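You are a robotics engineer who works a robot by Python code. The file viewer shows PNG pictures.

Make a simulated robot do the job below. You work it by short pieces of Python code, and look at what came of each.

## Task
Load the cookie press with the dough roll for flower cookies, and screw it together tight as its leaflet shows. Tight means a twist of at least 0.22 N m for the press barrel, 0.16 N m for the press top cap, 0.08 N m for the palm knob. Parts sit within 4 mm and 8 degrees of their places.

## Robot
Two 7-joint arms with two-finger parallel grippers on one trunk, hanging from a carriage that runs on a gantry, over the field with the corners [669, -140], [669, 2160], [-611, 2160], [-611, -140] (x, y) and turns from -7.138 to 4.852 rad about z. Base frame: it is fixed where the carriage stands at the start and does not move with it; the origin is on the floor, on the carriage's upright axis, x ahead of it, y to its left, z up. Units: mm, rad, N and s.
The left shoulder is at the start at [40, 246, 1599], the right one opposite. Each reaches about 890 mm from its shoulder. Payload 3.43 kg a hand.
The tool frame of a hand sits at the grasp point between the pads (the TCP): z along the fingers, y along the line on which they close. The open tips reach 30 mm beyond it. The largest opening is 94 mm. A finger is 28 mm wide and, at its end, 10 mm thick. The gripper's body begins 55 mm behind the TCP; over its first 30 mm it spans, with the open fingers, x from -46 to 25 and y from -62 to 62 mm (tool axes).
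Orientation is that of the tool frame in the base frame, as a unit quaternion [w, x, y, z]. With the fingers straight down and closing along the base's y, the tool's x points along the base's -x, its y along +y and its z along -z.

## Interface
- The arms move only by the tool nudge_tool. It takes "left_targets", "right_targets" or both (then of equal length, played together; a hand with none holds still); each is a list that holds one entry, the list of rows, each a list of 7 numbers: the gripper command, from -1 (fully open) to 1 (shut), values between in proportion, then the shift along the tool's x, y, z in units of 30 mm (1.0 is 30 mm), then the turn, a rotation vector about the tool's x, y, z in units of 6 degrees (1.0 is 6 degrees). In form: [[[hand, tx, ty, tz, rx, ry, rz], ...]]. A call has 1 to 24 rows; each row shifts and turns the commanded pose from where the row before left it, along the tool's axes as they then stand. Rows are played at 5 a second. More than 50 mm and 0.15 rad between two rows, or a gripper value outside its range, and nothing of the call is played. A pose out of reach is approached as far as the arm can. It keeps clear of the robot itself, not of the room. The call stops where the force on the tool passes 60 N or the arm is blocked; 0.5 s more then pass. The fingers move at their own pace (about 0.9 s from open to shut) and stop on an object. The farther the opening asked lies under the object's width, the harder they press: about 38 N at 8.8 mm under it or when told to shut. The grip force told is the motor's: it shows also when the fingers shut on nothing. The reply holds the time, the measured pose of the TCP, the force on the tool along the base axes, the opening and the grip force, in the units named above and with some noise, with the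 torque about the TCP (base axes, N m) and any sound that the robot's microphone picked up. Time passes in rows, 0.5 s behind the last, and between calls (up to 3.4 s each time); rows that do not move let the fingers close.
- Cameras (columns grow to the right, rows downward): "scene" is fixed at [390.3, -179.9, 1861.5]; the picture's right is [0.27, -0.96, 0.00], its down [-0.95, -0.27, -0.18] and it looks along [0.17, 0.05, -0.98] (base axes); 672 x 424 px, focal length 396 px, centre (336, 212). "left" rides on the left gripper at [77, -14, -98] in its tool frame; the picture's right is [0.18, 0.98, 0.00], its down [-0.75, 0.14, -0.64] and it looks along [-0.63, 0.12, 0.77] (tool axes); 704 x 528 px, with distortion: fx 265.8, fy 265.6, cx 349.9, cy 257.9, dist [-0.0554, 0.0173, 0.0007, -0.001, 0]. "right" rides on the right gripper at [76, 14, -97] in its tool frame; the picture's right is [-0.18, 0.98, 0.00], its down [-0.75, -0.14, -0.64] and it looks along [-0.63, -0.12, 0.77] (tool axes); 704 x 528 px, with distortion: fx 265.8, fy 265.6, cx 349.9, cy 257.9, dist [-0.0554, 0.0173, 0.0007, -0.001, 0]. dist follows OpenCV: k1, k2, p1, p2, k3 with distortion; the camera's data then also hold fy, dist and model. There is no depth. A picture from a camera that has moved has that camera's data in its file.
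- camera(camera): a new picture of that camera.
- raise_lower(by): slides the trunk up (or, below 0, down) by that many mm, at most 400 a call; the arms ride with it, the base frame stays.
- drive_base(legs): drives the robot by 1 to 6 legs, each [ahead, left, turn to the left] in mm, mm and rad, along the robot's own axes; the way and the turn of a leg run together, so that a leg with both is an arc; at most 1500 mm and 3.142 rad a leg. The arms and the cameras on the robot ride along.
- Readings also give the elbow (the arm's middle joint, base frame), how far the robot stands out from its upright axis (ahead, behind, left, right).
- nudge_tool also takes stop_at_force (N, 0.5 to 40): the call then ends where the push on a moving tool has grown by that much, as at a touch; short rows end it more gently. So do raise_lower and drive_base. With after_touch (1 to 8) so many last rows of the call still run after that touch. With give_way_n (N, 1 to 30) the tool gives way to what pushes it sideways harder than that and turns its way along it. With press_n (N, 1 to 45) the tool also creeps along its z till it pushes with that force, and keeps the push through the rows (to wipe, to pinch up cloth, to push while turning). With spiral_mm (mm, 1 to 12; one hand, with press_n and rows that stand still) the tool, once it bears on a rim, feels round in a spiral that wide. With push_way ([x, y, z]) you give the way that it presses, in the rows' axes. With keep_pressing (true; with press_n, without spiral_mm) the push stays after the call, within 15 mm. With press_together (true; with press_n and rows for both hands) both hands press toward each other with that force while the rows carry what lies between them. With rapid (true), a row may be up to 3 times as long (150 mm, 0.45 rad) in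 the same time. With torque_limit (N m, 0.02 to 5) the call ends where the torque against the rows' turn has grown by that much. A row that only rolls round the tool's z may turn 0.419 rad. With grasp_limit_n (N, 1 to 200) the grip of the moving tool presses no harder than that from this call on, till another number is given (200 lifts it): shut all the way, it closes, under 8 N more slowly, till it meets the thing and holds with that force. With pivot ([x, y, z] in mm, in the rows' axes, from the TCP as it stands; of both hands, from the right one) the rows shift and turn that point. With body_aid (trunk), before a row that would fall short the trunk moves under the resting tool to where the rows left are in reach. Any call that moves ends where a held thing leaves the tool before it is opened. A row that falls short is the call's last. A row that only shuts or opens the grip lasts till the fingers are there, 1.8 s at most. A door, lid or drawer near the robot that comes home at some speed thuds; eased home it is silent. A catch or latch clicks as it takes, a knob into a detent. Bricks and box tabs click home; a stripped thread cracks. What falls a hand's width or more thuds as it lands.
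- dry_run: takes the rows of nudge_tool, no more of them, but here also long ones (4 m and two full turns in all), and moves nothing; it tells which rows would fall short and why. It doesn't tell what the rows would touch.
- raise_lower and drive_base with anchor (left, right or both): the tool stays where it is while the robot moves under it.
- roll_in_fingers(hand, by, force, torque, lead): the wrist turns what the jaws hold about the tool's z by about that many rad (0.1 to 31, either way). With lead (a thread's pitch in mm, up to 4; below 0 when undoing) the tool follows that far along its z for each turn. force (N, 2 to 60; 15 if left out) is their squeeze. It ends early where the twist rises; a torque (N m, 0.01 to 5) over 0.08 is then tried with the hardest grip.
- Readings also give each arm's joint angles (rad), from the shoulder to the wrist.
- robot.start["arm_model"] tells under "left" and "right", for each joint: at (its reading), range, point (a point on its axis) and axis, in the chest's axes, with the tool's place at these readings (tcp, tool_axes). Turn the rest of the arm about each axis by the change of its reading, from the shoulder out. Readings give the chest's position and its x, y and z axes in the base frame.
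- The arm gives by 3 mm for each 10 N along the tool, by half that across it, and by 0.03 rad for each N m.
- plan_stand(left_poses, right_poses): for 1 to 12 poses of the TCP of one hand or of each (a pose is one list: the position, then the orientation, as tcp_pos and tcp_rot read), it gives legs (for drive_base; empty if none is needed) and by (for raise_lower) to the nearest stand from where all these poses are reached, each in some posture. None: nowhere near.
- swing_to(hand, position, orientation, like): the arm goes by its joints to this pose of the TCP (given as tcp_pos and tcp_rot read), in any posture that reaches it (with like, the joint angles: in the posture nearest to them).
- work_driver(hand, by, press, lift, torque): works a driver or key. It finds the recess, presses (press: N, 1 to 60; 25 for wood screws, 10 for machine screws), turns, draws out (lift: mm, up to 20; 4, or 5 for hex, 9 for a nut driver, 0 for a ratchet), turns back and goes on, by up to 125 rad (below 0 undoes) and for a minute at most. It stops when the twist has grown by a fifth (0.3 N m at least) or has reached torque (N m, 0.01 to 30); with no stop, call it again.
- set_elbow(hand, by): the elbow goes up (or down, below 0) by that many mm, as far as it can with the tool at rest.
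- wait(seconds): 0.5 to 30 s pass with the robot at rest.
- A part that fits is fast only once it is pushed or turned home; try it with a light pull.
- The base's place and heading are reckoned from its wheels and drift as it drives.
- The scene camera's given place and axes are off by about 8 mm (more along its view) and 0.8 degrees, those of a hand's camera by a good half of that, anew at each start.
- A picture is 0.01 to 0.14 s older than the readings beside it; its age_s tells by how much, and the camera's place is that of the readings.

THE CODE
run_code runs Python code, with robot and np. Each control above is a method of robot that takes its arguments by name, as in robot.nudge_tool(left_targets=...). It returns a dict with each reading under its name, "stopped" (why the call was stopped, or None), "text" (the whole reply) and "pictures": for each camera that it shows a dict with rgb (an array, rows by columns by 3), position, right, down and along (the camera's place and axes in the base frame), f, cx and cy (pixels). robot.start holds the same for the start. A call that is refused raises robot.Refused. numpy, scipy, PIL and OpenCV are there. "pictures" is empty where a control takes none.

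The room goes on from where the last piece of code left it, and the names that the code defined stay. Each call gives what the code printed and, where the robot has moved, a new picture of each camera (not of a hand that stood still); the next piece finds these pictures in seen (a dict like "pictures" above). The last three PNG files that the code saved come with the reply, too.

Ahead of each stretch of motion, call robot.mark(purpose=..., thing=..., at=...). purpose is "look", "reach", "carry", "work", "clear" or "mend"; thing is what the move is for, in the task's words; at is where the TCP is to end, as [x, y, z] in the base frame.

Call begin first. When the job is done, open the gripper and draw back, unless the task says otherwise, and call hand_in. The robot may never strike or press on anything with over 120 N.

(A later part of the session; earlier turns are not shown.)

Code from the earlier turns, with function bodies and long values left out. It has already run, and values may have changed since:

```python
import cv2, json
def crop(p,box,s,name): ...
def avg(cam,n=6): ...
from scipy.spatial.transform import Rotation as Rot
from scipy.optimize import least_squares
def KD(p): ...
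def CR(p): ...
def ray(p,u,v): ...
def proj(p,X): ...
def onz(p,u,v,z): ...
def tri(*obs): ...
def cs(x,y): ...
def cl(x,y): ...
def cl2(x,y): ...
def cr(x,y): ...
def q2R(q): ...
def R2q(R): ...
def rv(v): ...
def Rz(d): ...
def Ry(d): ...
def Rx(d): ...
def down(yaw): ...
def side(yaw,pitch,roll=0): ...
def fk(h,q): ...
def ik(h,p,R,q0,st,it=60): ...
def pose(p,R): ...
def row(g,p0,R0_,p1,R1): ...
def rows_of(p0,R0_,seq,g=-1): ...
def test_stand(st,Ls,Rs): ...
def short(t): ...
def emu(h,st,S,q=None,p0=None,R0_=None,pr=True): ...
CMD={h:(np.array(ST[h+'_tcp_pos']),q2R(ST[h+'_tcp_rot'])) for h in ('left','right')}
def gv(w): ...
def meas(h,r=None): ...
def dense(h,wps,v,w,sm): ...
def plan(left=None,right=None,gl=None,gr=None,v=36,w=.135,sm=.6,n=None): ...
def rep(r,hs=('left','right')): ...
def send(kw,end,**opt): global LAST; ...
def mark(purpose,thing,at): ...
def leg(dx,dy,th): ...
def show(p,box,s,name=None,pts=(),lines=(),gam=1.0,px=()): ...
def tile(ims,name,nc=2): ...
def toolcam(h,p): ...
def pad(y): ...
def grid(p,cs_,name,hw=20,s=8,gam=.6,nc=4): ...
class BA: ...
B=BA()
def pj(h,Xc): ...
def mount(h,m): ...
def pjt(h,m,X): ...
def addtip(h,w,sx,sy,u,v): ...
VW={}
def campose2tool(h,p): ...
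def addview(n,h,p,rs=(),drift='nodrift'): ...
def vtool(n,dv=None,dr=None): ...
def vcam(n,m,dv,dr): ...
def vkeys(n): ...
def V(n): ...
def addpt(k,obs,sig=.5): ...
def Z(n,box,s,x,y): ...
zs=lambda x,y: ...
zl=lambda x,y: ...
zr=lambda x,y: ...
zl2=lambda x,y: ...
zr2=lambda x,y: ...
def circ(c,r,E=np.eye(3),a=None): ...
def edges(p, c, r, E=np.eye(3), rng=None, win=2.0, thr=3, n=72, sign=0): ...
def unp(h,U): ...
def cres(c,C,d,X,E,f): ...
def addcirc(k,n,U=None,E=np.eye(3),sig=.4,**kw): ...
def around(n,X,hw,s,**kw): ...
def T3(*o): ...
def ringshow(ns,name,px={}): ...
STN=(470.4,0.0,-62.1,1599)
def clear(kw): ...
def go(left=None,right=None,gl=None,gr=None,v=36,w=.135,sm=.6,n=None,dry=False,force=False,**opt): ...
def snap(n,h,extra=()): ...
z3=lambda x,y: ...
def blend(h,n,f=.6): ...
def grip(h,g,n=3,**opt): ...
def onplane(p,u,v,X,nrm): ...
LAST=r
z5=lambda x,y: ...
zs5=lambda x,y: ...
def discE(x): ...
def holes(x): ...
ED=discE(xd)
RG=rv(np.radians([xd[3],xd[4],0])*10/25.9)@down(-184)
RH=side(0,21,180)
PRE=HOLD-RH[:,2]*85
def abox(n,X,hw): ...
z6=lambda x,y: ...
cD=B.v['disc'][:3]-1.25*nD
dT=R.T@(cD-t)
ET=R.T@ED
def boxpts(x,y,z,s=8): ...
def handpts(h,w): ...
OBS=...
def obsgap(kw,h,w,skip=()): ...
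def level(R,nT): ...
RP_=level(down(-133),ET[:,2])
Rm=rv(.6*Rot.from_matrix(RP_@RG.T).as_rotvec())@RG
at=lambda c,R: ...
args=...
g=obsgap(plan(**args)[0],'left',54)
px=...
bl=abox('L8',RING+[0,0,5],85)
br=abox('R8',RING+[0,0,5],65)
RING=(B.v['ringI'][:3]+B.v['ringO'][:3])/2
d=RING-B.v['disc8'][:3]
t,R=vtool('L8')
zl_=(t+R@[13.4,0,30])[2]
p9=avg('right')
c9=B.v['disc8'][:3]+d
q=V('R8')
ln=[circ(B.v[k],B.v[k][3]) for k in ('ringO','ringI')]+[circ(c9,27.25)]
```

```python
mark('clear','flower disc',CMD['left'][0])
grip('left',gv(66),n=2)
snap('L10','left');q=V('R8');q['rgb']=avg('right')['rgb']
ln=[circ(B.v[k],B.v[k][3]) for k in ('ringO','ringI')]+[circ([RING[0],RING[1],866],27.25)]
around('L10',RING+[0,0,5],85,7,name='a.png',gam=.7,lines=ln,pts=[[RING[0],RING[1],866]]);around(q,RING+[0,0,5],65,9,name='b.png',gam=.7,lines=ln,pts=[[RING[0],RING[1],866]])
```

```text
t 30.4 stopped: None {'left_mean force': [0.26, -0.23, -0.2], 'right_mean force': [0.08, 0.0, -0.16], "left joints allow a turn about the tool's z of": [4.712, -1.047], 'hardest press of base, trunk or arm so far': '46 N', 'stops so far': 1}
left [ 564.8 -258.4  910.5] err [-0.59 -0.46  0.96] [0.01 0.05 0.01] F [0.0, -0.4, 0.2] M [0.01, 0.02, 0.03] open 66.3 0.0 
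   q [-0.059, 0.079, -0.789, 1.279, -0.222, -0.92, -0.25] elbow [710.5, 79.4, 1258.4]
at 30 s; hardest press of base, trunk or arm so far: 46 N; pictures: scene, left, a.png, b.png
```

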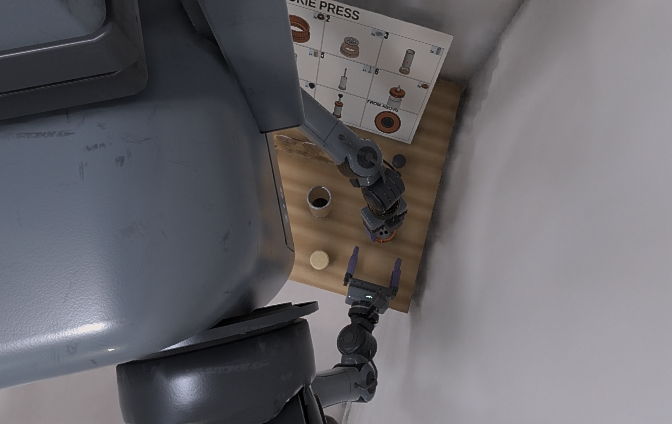

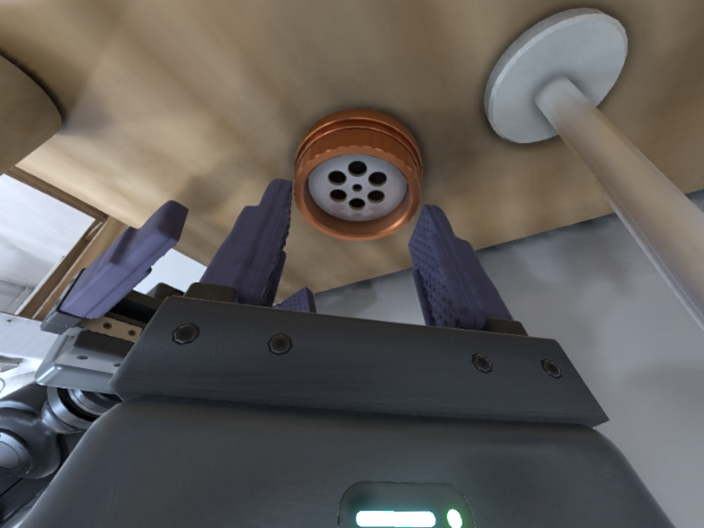

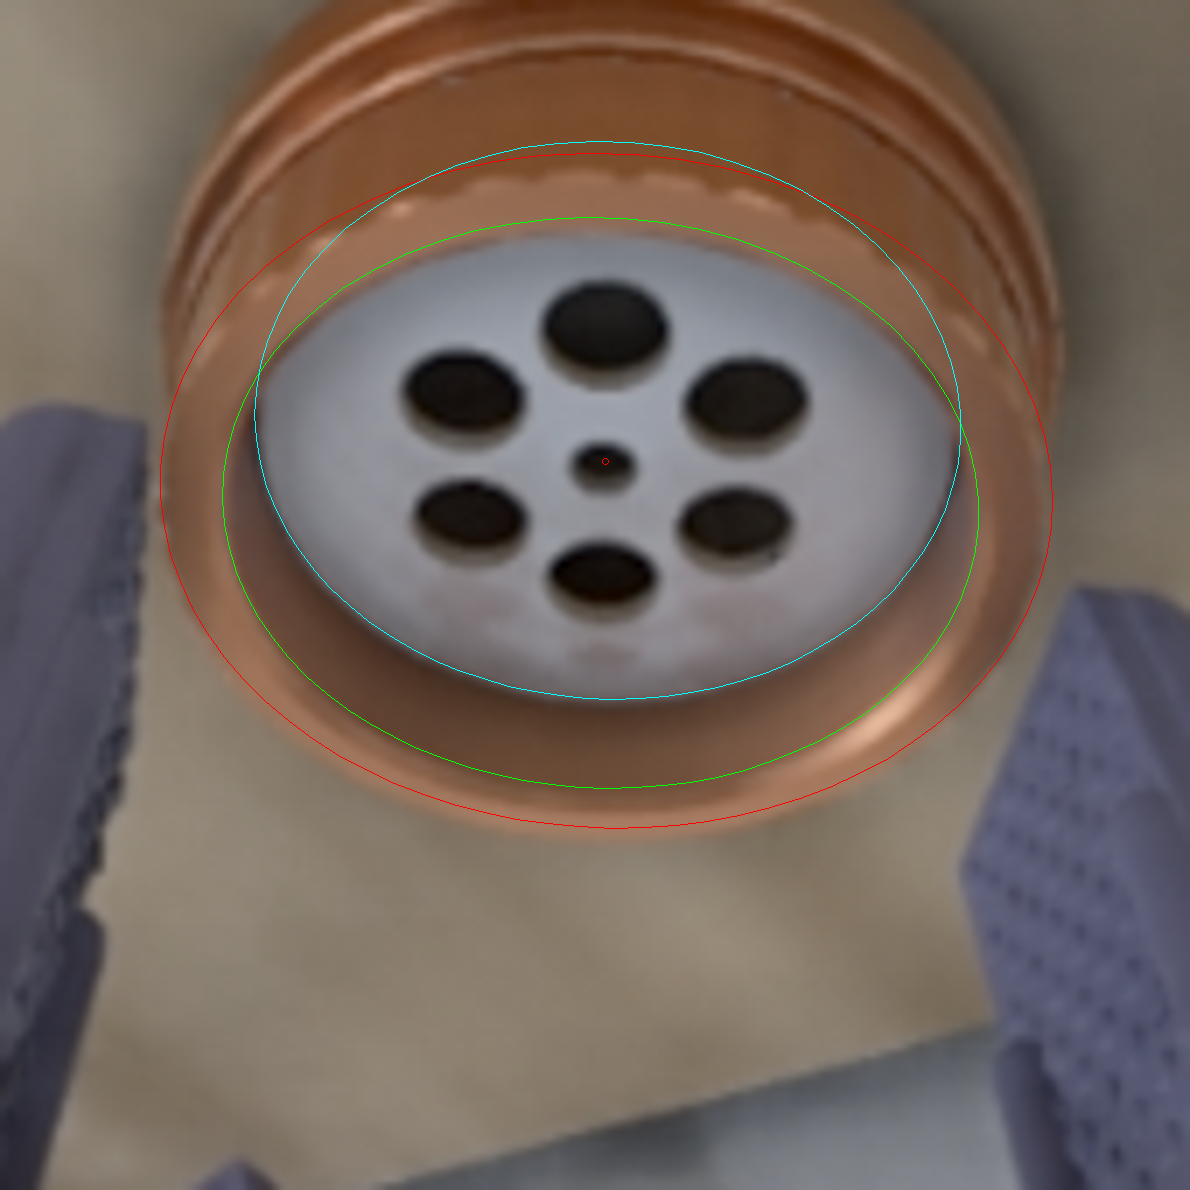

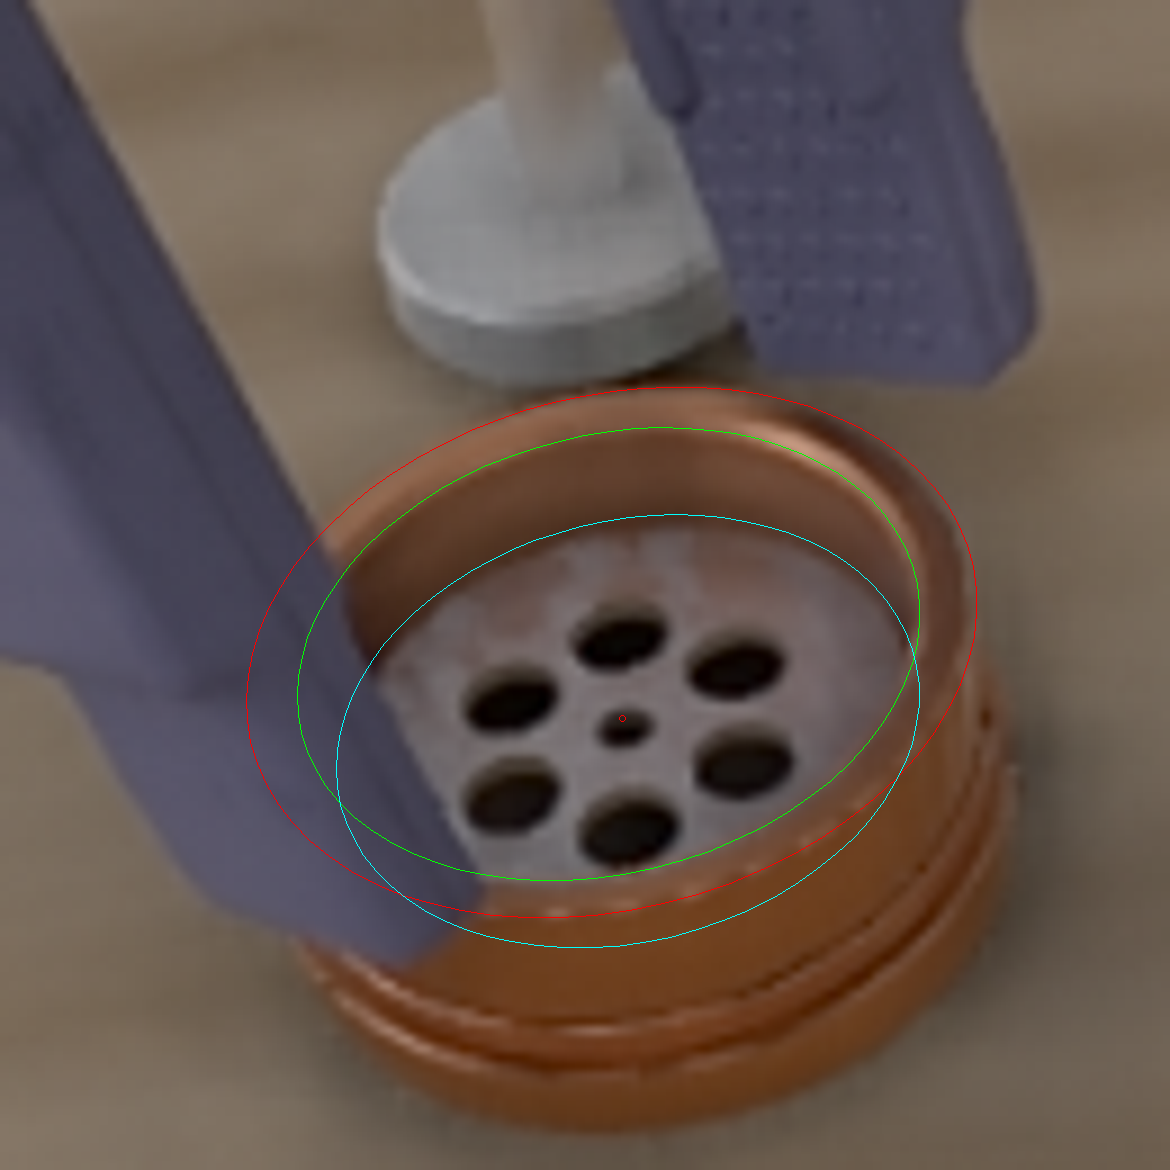

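```python
blend('left','L9',.5);blend('right','R8',.8)
BAR=B.v['barI'][:3].copy();print(BAR,RING)
HOLD=np.array([RING[0]-18,RING[1],877.5])
def xy(a,z): return np.array([a[0],a[1],z],float)
for y0,y1 in ((-60,0),(-40,40),(-20,70)):
    Ls=[(CMD['left'][0]+[0,0,70],down(-130)),((570,-190,1022),down(-100)),(xy(BAR,1015),down(y0)),(xy(BAR,970),down(y0)),(xy(BAR,1010),down(y0)),(xy(RING,1010),down(y1)),(xy(RING,990),down(y1))]+[(xy(RING,990),down(y1-30*k)) for k in range(1,16)]
    Rs=[(PRE,RH),(PRE,RH)]+[(HOLD,RH)]*(len(Ls)-2)
    try: print(y0,y1,short(robot.dry_run(left_targets=[rows_of(*CMD['left'],Ls)],right_targets=[rows_of(*CMD['right'],Rs)])['text']))
    except robot.Refused as e: print(e)
emu('left',STN,Ls,np.array(LAST['left_joint angles']),*CMD['left']);
```

```text
blend [ 0.01 -0.68  0.05] [ 0.08  0.1  -0.04]
blend [-0.7   0.38  1.16] [-0.16 -0.09 -0.14]
[575.7  -92.19 968.56] [ 563.   -260.25  875.8 ]
-60 0 left hand would fall short: row 22 (row 22: joint 3, 7 at its end (1 is at the shoulder); short by 2.0 mm and 0.349 rad)
-40 40 every row is in reach
-20 70 every row is in reach
  l [ 565.39 -258.28  979.56] [-0.01  0.05 -0.88  1.45 -0.12 -1.41 -0.18] 0.0 [ 707.   63. 1259.]
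  l [ 570. -190. 1022.] [-0.15  0.21 -0.97  1.77  0.17 -1.51  0.16] 0.0 [ 730.  130. 1263.]
  l [ 575.7   -92.19 1015.  ] [-0.29  0.33 -1.15  1.88  0.9  -1.4   1.01] 0.0 [ 742.  193. 1280.]
  l [575.7  -92.19 970.  ] [-0.43  0.22 -0.93  1.74  0.72 -1.24  0.98] 0.0 [ 692.  210. 1285.]
  l [ 575.7   -92.19 1010.  ] [-0.32  0.31 -1.12  1.86  0.91 -1.37  0.97] 0.0 [ 732.  197. 1281.]
  l [ 563.   -260.25 1010.  ] [-0.15 -0.32 -0.73  1.37  1.29 -1.22  1.76] 0.0 [ 584.   43. 1284.]
  l [ 563.   -260.25  990.  ] [-0.18 -0.34 -0.66  1.33  1.15 -1.16  1.84] 0.0 [ 577.   46. 1286.]
  l [ 563.   -260.25  990.  ] [-0.13 -0.22 -0.8   1.36  1.03 -1.29  1.56] 0.0 [ 613.   54. 1273.]
  l [ 563.   -260.25  990.  ] [-0.1  -0.12 -0.88  1.4   0.83 -1.37  1.31] 0.0 [ 644.   61. 1265.]
  l [ 563.   -260.25  990.  ] [-0.08 -0.05 -0.91  1.44  0.59 -1.41  1.06] 0.0 [ 668.   66. 1261.]
  l [ 563.   -260.25  990.  ] [-0.06 -0.   -0.91  1.47  0.33 -1.43  0.79] 0.0 [ 685.   68. 1260.]
  l [ 563.   -260.25  990.  ] [-0.04  0.03 -0.89  1.48  0.07 -1.44  0.51] 0.0 [ 698.   67. 1259.]
  l [ 563.   -260.25  990.  ] [-0.01  0.05 -0.88  1.48 -0.18 -1.43  0.22] 0.0 [ 708.   61. 1259.]
  l [ 563.   -260.25  990.  ] [ 0.03  0.06 -0.87  1.46 -0.44 -1.42 -0.06] 0.0 [ 718.   51. 1260.]
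  l [ 563.   -260.25  990.  ] [ 0.09  0.07 -0.88  1.43 -0.69 -1.4  -0.32] 0.0 [ 729.   35. 1263.]
  l [ 563.   -260.25  990.  ] [ 0.17  0.07 -0.94  1.38 -0.92 -1.34 -0.58] 0.0 [ 743.   12. 1268.]
  l [ 563.   -260.25  990.  ] [ 0.29  0.09 -1.05  1.34 -1.09 -1.24 -0.83] 0.0 [ 761.  -17. 1277.]
  l [ 563.   -260.25  990.  ] [ 0.41  0.1  -1.22  1.32 -1.17 -1.11 -1.14] 0.0 [ 779.  -48. 1292.]
  l [ 563.   -260.25  990.  ] [ 0.53  0.1  -1.39  1.32 -1.18 -0.98 -1.51] 0.0 [ 793.  -75. 1309.]
  l [ 563.   -260.25  990.  ] [ 0.64  0.09 -1.54  1.32 -1.17 -0.86 -1.9 ] 0.0 [ 802. -100. 1327.]
  l [ 563.   -260.25  990.  ] [ 0.74  0.07 -1.69  1.33 -1.14 -0.75 -2.32] 0.0 [ 807. -123. 1345.]
  l [ 563.   -260.25  990.  ] [ 0.84  0.04 -1.83  1.34 -1.09 -0.65 -2.74] 0.0 [ 808. -145. 1365.]
at 30 s; hardest press of base, trunk or arm so far: 46 N; pictures: scene
```

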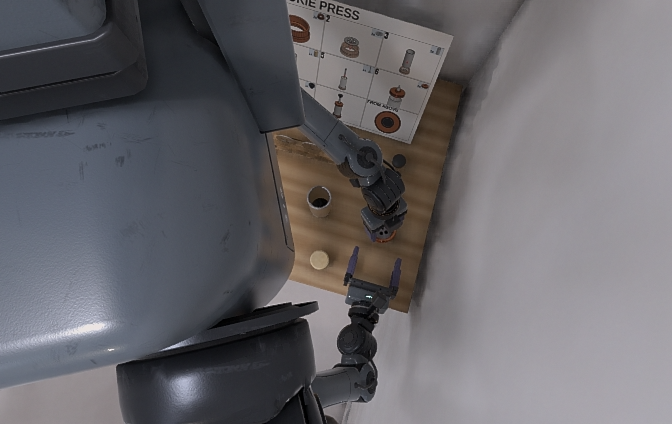

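```python
args=dict(left=[(CMD['left'][0]+[0,0,75],down(-128)),((570,-190,1025),down(-98)),(xy(BAR,1018),down(-50))],gl=gv(76))
assert obsgap(plan(**args)[0],'left',76,skip=('ring',))>5
mark('reach','press barrel',xy(BAR,1018))
go(**args);snap('L11','left')
around('L11',BAR,100,6,name='a.png',gam=.7,lines=[circ(BAR,24.2),circ(BAR,27.5),circ(xy(BAR,850),27.5)])
```

```text
gaps left {'barrel': 21, 'rod': 18, 'piston': 43, 'dough': 97, 'knob': 117, 'cap': 166} table 38
 pred left [-0.26  0.4  -1.17  1.92  0.66 -1.42  0.75] elbow [ 765.  192. 1283.] wall gap 76 leaflet gap 164
t 33.9 stopped: None {"left joints allow a turn about the tool's z of": [6.283, -2.443], 'hardest press of base, trunk or arm so far': '46 N', 'stops so far': 1}
left [ 573.8  -90.7 1017.9] err [-1.9   1.49 -0.1 ] [0.1  0.21 0.2 ] F [0.0, -0.1, -0.1] M [-0.01, 0.02, -0.03] open 76.2 0.0 
   q [-0.264, 0.394, -1.161, 1.92, 0.653, -1.426, 0.761] elbow [765.8, 194.2, 1281.7]
at 34 s; hardest press of base, trunk or arm so far: 46 N; pictures: scene, left, a.png
```

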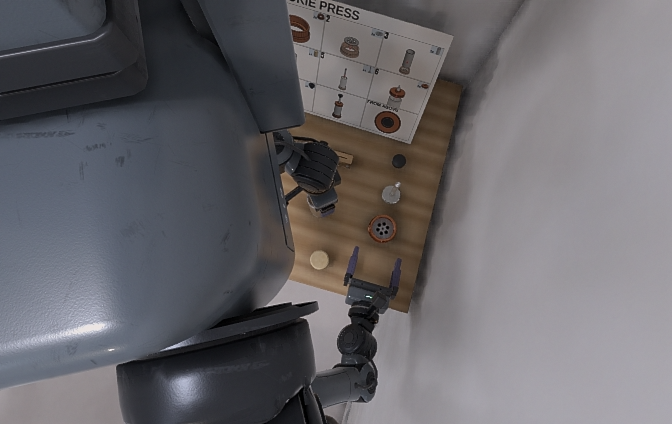

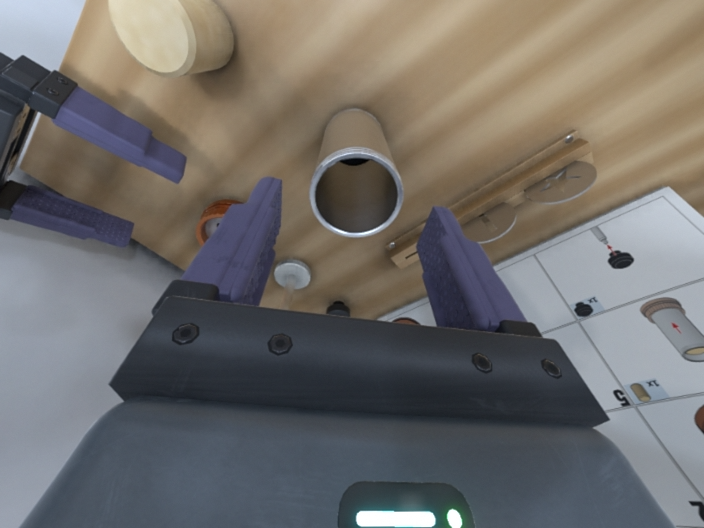

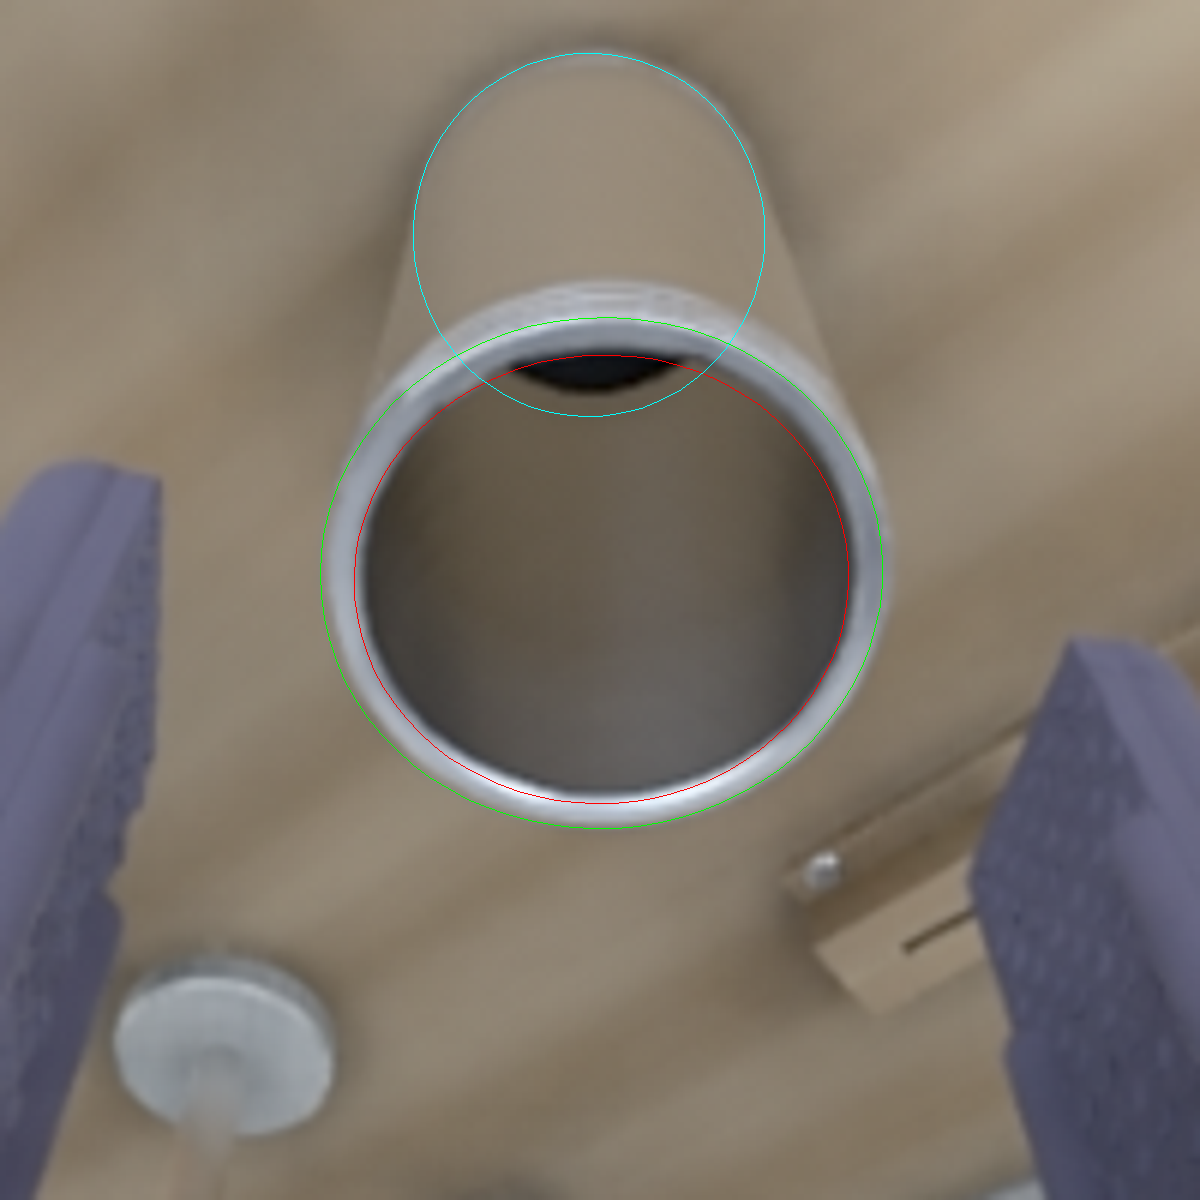

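```python
b=abox('L11',BAR,100)
addpt('rackc1',[Z('L11',b,6,812,946)],.7);addpt('rackc2',[Z('L11',b,6,877,1018)],.7)
for it in range(2):
    addcirc('barI','L11',sign=1,win=2.5);addcirc('barI','L3',sign=1,win=3);B.solve(verbose=it==1)
B.pr('barI','vL11','mleft');BAR=B.v['barI'][:3].copy()
t,R=vtool('L11');p,Rc=CMD['left'];print(t-p);CMD['left']=(t,Rc)
HOLD=np.array([RING[0]-17.5,RING[1],876.8])
mark('reach','press barrel and ring',xy(BAR,970))
go(left=[(xy(BAR,970),down(-50))],right=[(HOLD,RH)],gl=gv(70),gr=gv(86),v=15)
snap('L12','left');snap('R12','right')
around('L12',BAR,120,5,name='a.png',gam=.7,lines=[circ(BAR,24.2),circ(BAR,27.5),circ(xy(BAR,850),27.5)])
```

```text
big {'ringO@L2': 3.1, 'ringI@L2': 4.1, 'ringO@R2': 3.3, 'ringI@R2': 3.3, 'ringI@L5': 3.2, 'ringI@R5': 4.2, 'ringO@R5': 3.8, 'disc@L6': 3.6, 'disc@R6': 4.9, 'ringI@R6': 3.9, 'ringO@R6': 3.7, 'ringI@L8': 4.8, 'ringO@L8': 4.5, 'ringI@R8': 3.1, 'ringO@R8': 3.3, 'disc8c': 7.1, 'ringI@L9': 5.6, 'ringO@L9': 7.8}
barI [575.64 -91.81 968.62  24.21] +- [0.38 0.34 0.46 0.1 ]
vL11 [ 0.2  -0.71 -0.07  0.01  0.    0.02] +- [0.46 0.36 0.49 0.08 0.08 0.08]
mleft [-5.2  -2.58  6.14 -0.17 -0.11 -0.06] +- [0.28 0.17 0.42 0.04 0.08 0.07]
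[-0.62 -0.34 -0.12]
 pred left [-0.36  0.3  -1.    1.76  0.53 -1.28  0.72] elbow [ 726.  204. 1283.] wall gap 233 leaflet gap 166
 pred right [ 0.11  0.07 -0.23  0.26 -1.    0.49  2.24] elbow [ 288. -220. 1266.] wall gap 36 leaflet gap 314
t 35.9 stopped: None {"left joints allow a turn about the tool's z of": [6.283, -1.571], "right joints allow a turn about the tool's z of": [0.698, -6.283], 'hardest press of base, trunk or arm so far': '46 N', 'stops so far': 1}
left [575.1 -91.6 970.7] err [-0.54  0.21  0.7 ] [0.1  0.21 0.2 ] F [0.9, -0.3, 0.8] M [0.02, 0.02, 0.01] open 70.5 0.0 
   q [-0.37, 0.293, -0.988, 1.763, 0.545, -1.278, 0.698] elbow [722.7, 205.8, 1284.4]
right [ 543.9 -259.6  878.9] err [-1.6   0.65  2.1 ] [-0.19 -0.06 -0.13] F [0.4, -0.5, 0.8] M [0.03, -0.03, 0.0] open 86.2 0.0 
   q [0.106, 0.073, -0.194, 0.264, -1.014, 0.464, 2.217] elbow [285.3, -215.7, 1266.3]
at 36 s; hardest press of base, trunk or arm so far: 46 N; pictures: scene, right, left, a.png
```

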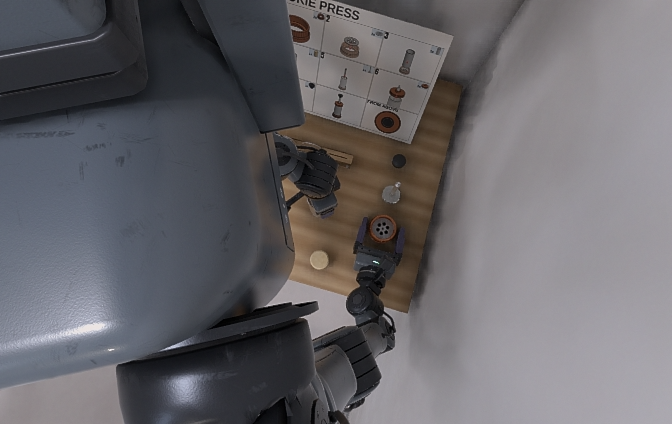

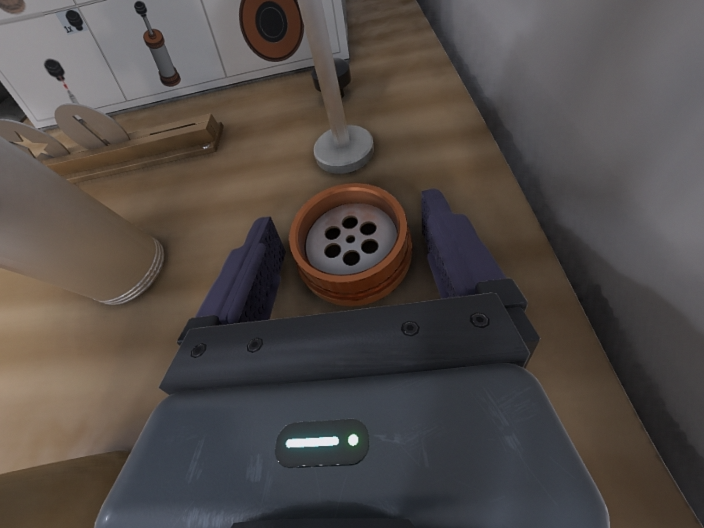

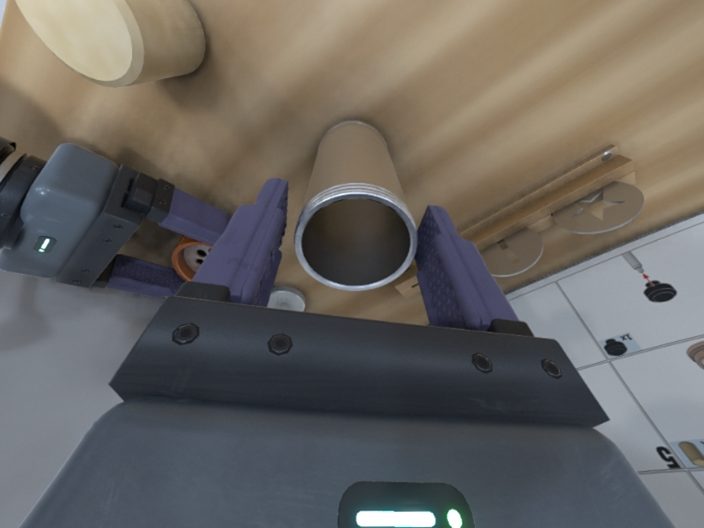

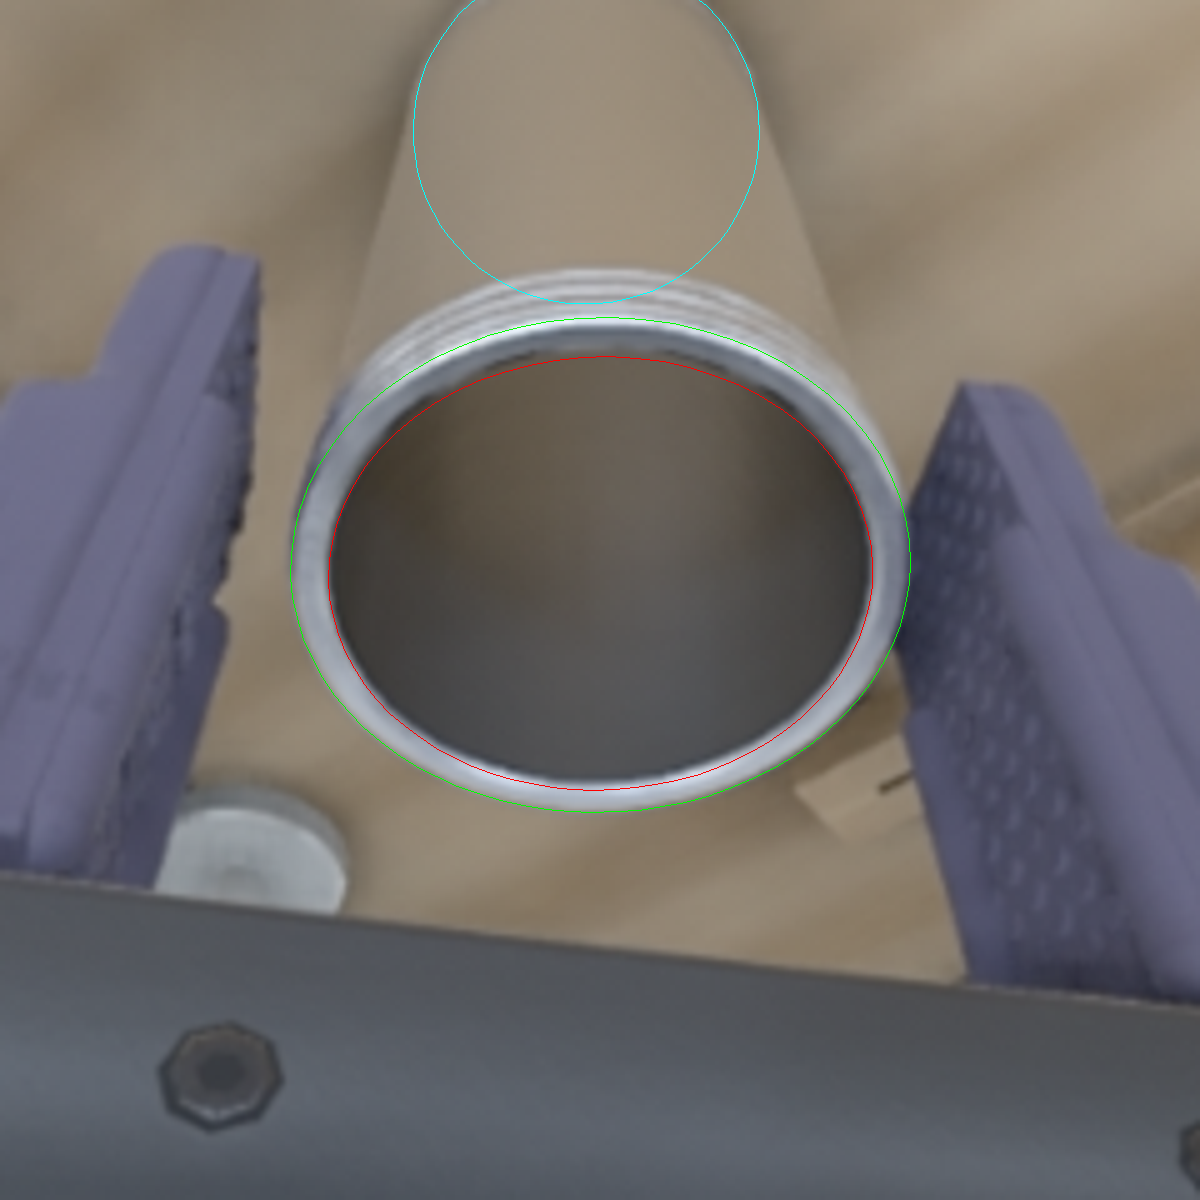

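```python
addcirc('barI','L12',sign=1,win=2.5);addcirc('ringI','R12',sign=1,win=2.5);addcirc('ringO','R12',sign=-1,win=2.5);B.solve(verbose=False)
t,R=vtool('L12');print('barrel in tool',R.T@(B.v['barI'][:3]-t));print(vtool('R12')[0]);B.pr('ringI','ringO')
kw={'left_targets':[[[gv(w),0,0,0,0,0,0] for w in (60,50,40,40)]],'right_targets':[[[gv(w),0,0,0,0,0,0] for w in (75,65,52,52)]]}
send(kw,{'left':(CMD['left'],gv(40)),'right':(CMD['right'],gv(52))})
snap('L13','left');snap('R13','right')
B.var('ringI2',B.v['ringI'],[5,5,.3,.1]);B.var('ringO2',B.v['ringO'],[5,5,.3,.1])
around('R13',RING,90,6,name='a.png',gam=.7,lines=[circ(B.v[k],B.v[k][3]) for k in ('ringO','ringI')])
```

```text
barrel in tool [ 0.37 -0.36  1.5 ]
[ 544.84 -260.01  877.88]
ringI [ 562.66 -260.14  875.78   28.1 ] +- [0.23 0.25 0.37 0.05]
ringO [ 563.13 -260.2   876.38   32.73] +- [0.23 0.25 0.37 0.06]
t 37.7 stopped: None {'left_mean force': [-0.14, -0.11, 0.15], 'right_mean force': [0.04, 0.07, -0.01], "left joints allow a turn about the tool's z of": [6.283, -1.571], "right joints allow a turn about the tool's z of": [0.698, -6.283], 'hardest press of base, trunk or arm so far': '46 N', 'stops so far': 1}
left [574.9 -91.7 970.7] err [-0.74  0.11  0.7 ] [0.1  0.21 0.2 ] F [0.2, 1.0, -0.2] M [0.01, 0.05, -0.01] open 54.3 37.5 
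   q [-0.368, 0.293, -0.99, 1.763, 0.546, -1.279, 0.698] elbow [722.7, 205.8, 1284.4]
right [ 543.7 -259.8  878.8] err [-1.8   0.45  2.  ] [0.28 0.03 0.19] F [1.0, 0.0, 0.1] M [0.03, 0.03, 0.02] open 69.9 37.7 
   q [0.11, 0.073, -0.192, 0.262, -1.018, 0.456, 2.222] elbow [287.6, -217.8, 1265.3]
at 38 s; hardest press of base, trunk or arm so far: 46 N; pictures: scene, right, left, a.png
```

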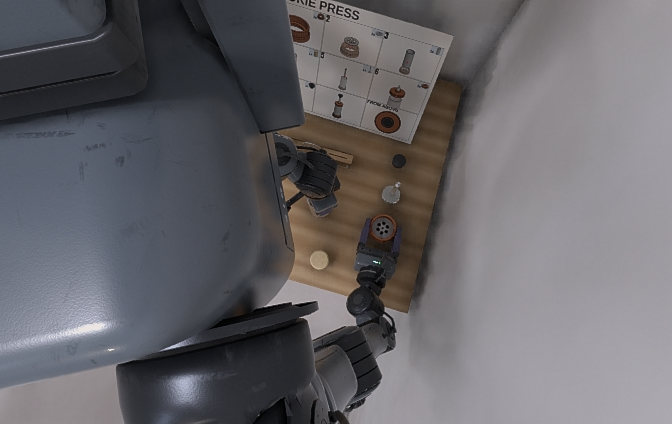

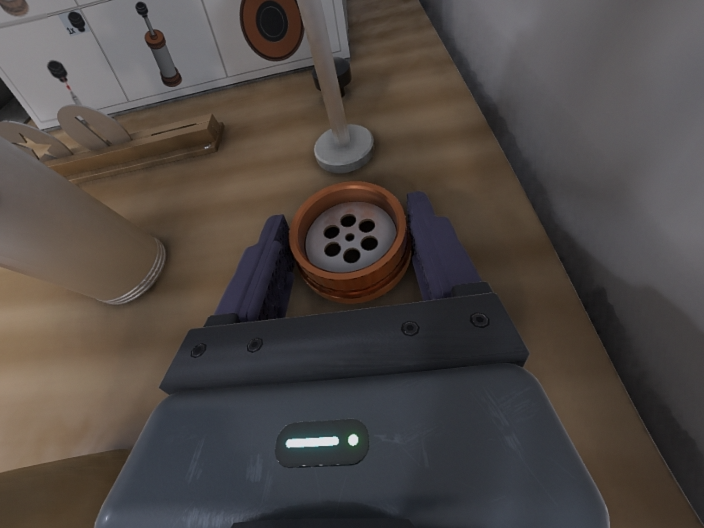

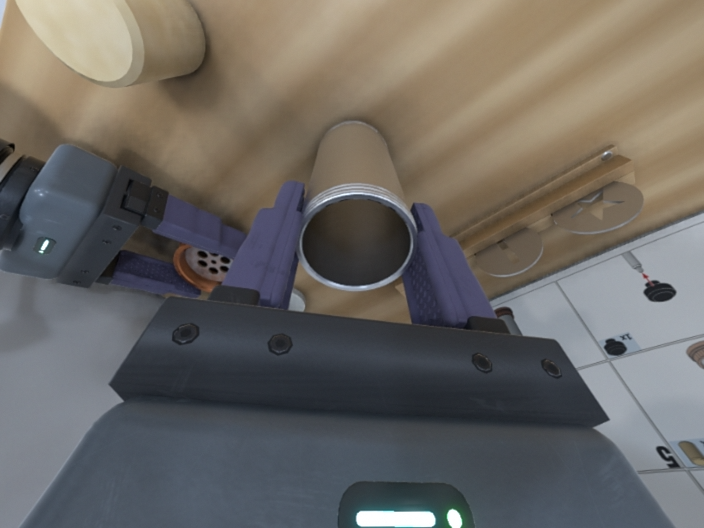

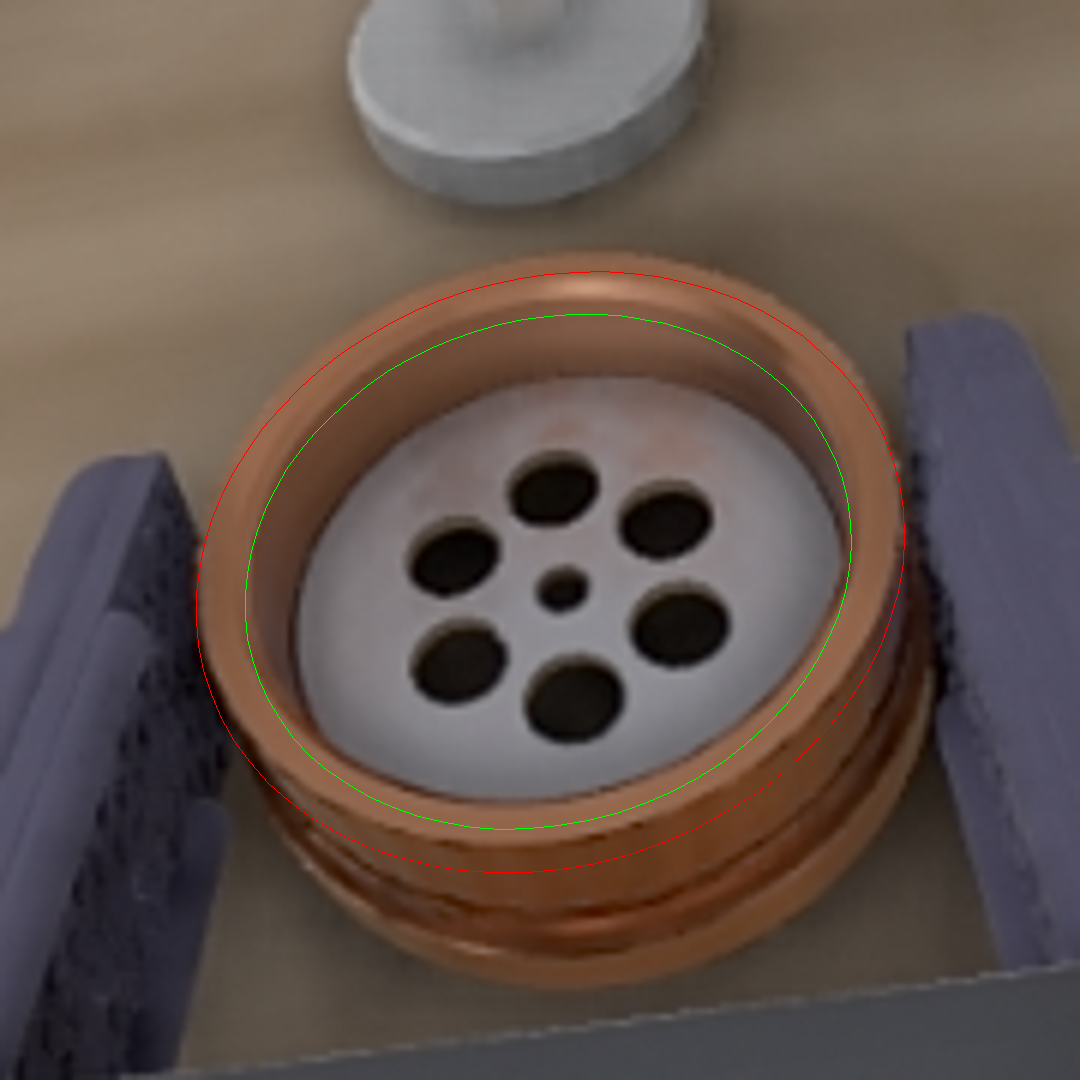

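```python
def bgshift(a,b,box):
    f=lambda p:cv2.GaussianBlur(np.asarray(p['rgb'],np.float32).mean(2)[box[1]:box[3],box[0]:box[2]],(0,0),1)
    return cv2.findTransformECC(f(a),f(b),np.eye(2,3,dtype=np.float32),cv2.MOTION_TRANSLATION)[1][:,2]
print('bg',bgshift(VW['R12']['p'],VW['R13']['p'],(230,0,400,175)))
def fitc(p,h,c,r,free=(0,1),it=3,**kw):
    X=np.r_[c[:3],r].astype(float);free=list(free)
    for k in range(it):
        U=edges(p,X,X[3],**kw);d=unp(h,U)
        def f(x):
            Y=X.copy();Y[free]=x;return cres(p['position'],CR(p),d,Y,np.eye(3),p['f'])
        s=least_squares(f,X[free],loss='soft_l1',f_scale=.3);X[free]=s.x
    return X,U,np.median(np.abs(s.fun))
a=V('R12');b=dict(a);b['rgb']=VW['R13']['p']['rgb']
for p,sh in ((a,0),(b,1.5)):
    print(fitc(p,'right',B.v['ringO']+[sh,0,0,0],32.7,sign=-1,win=2)[::2],fitc(p,'right',B.v['ringO']+[sh,0,0,0],32.7,free=(0,1,2),sign=-1,win=2)[::2],fitc(p,'right',[563+sh,-260.2,865],2.6,sign=1,win=2)[::2])
for k in ('ringI2','ringO2'): B.v.pop(k);B.pri.pop(k)
```

```text
bg [ 0.32 -0.52]
(array([ 563.48, -260.1 ,  876.38,   32.7 ]), np.float64(0.19792151076954007)) (array([ 563.66, -260.07,  876.06,   32.7 ]), np.float64(0.10210754938063411)) (array([ 562.93, -260.49,  865.  ,    2.6 ]), np.float64(0.20144211388847907))
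(array([ 564.95, -259.88,  876.38,   32.7 ]), np.float64(0.19657162331183609)) (array([ 565.01, -259.87,  876.3 ,   32.7 ]), np.float64(0.15022098441387824)) (array([ 564.3 , -260.15,  865.  ,    2.6 ]), np.float64(0.19727195399929495))
at 38 s; hardest press of base, trunk or arm so far: 46 N; pictures: none, as the robot has not moved
```

```python
RING=np.array([564.1,-260.1,876.3]);OBS.pop('barrel');OBS['ring']=(564.1,-260.1,35,876.5)
off=np.array([.3,0,0]);R1_=down(30);tgt=RING-R1_@off
mark('carry','press barrel',xy(tgt,1001))
go(left=[(xy(BAR,1028),down(-50)),([566,-235,1034],down(20)),(xy(tgt,1028),R1_),(xy(tgt,1001),R1_)],v=28,sm=.4)
snap('L14','left');snap('R14','right')
t,R=vtool('L14');bb=t+R@[.3,0,120.3];print(bb)
q=dict(a);q['rgb']=VW['R14']['p']['rgb'];print(bgshift(VW['R13']['p'],q,(100,0,230,150)))
around(q,RING,100,6,name='a.png',gam=.7,lines=[circ([564.95,-259.88,876.4],32.7),circ([564.95,-259.88,880.5],27.5)])
around('L14',RING,70,8,name='b.png',gam=.7,lines=[circ(RING,32.7),circ(bb,27.5),circ(xy(RING,850),35)])
```

```text
pred left [-0.1  -0.17 -0.86  1.4   1.05 -1.35  1.42] elbow [ 629.   54. 1269.] wall gap 45 leaflet gap 161
t 41.8 stopped: None {"left joints allow a turn about the tool's z of": [6.283, -0.349], 'hardest press of base, trunk or arm so far': '46 N', 'stops so far': 1}
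left [ 565.4 -259.8 1001.2] err [1.04 0.15 0.2 ] [-0.06  0.22  0.02] F [0.5, 0.2, -1.4] M [-0.01, -0.03, 0.0] open 54.3 37.2 
   q [-0.082, -0.087, -0.911, 1.45, 0.838, -1.415, 1.684] elbow [653.8, 61.9, 1264.6]
[ 564.16 -260.93  881.48]
[-5.5   3.43]
at 42 s; hardest press of base, trunk or arm so far: 46 N; pictures: scene, left, a.png, b.png
```

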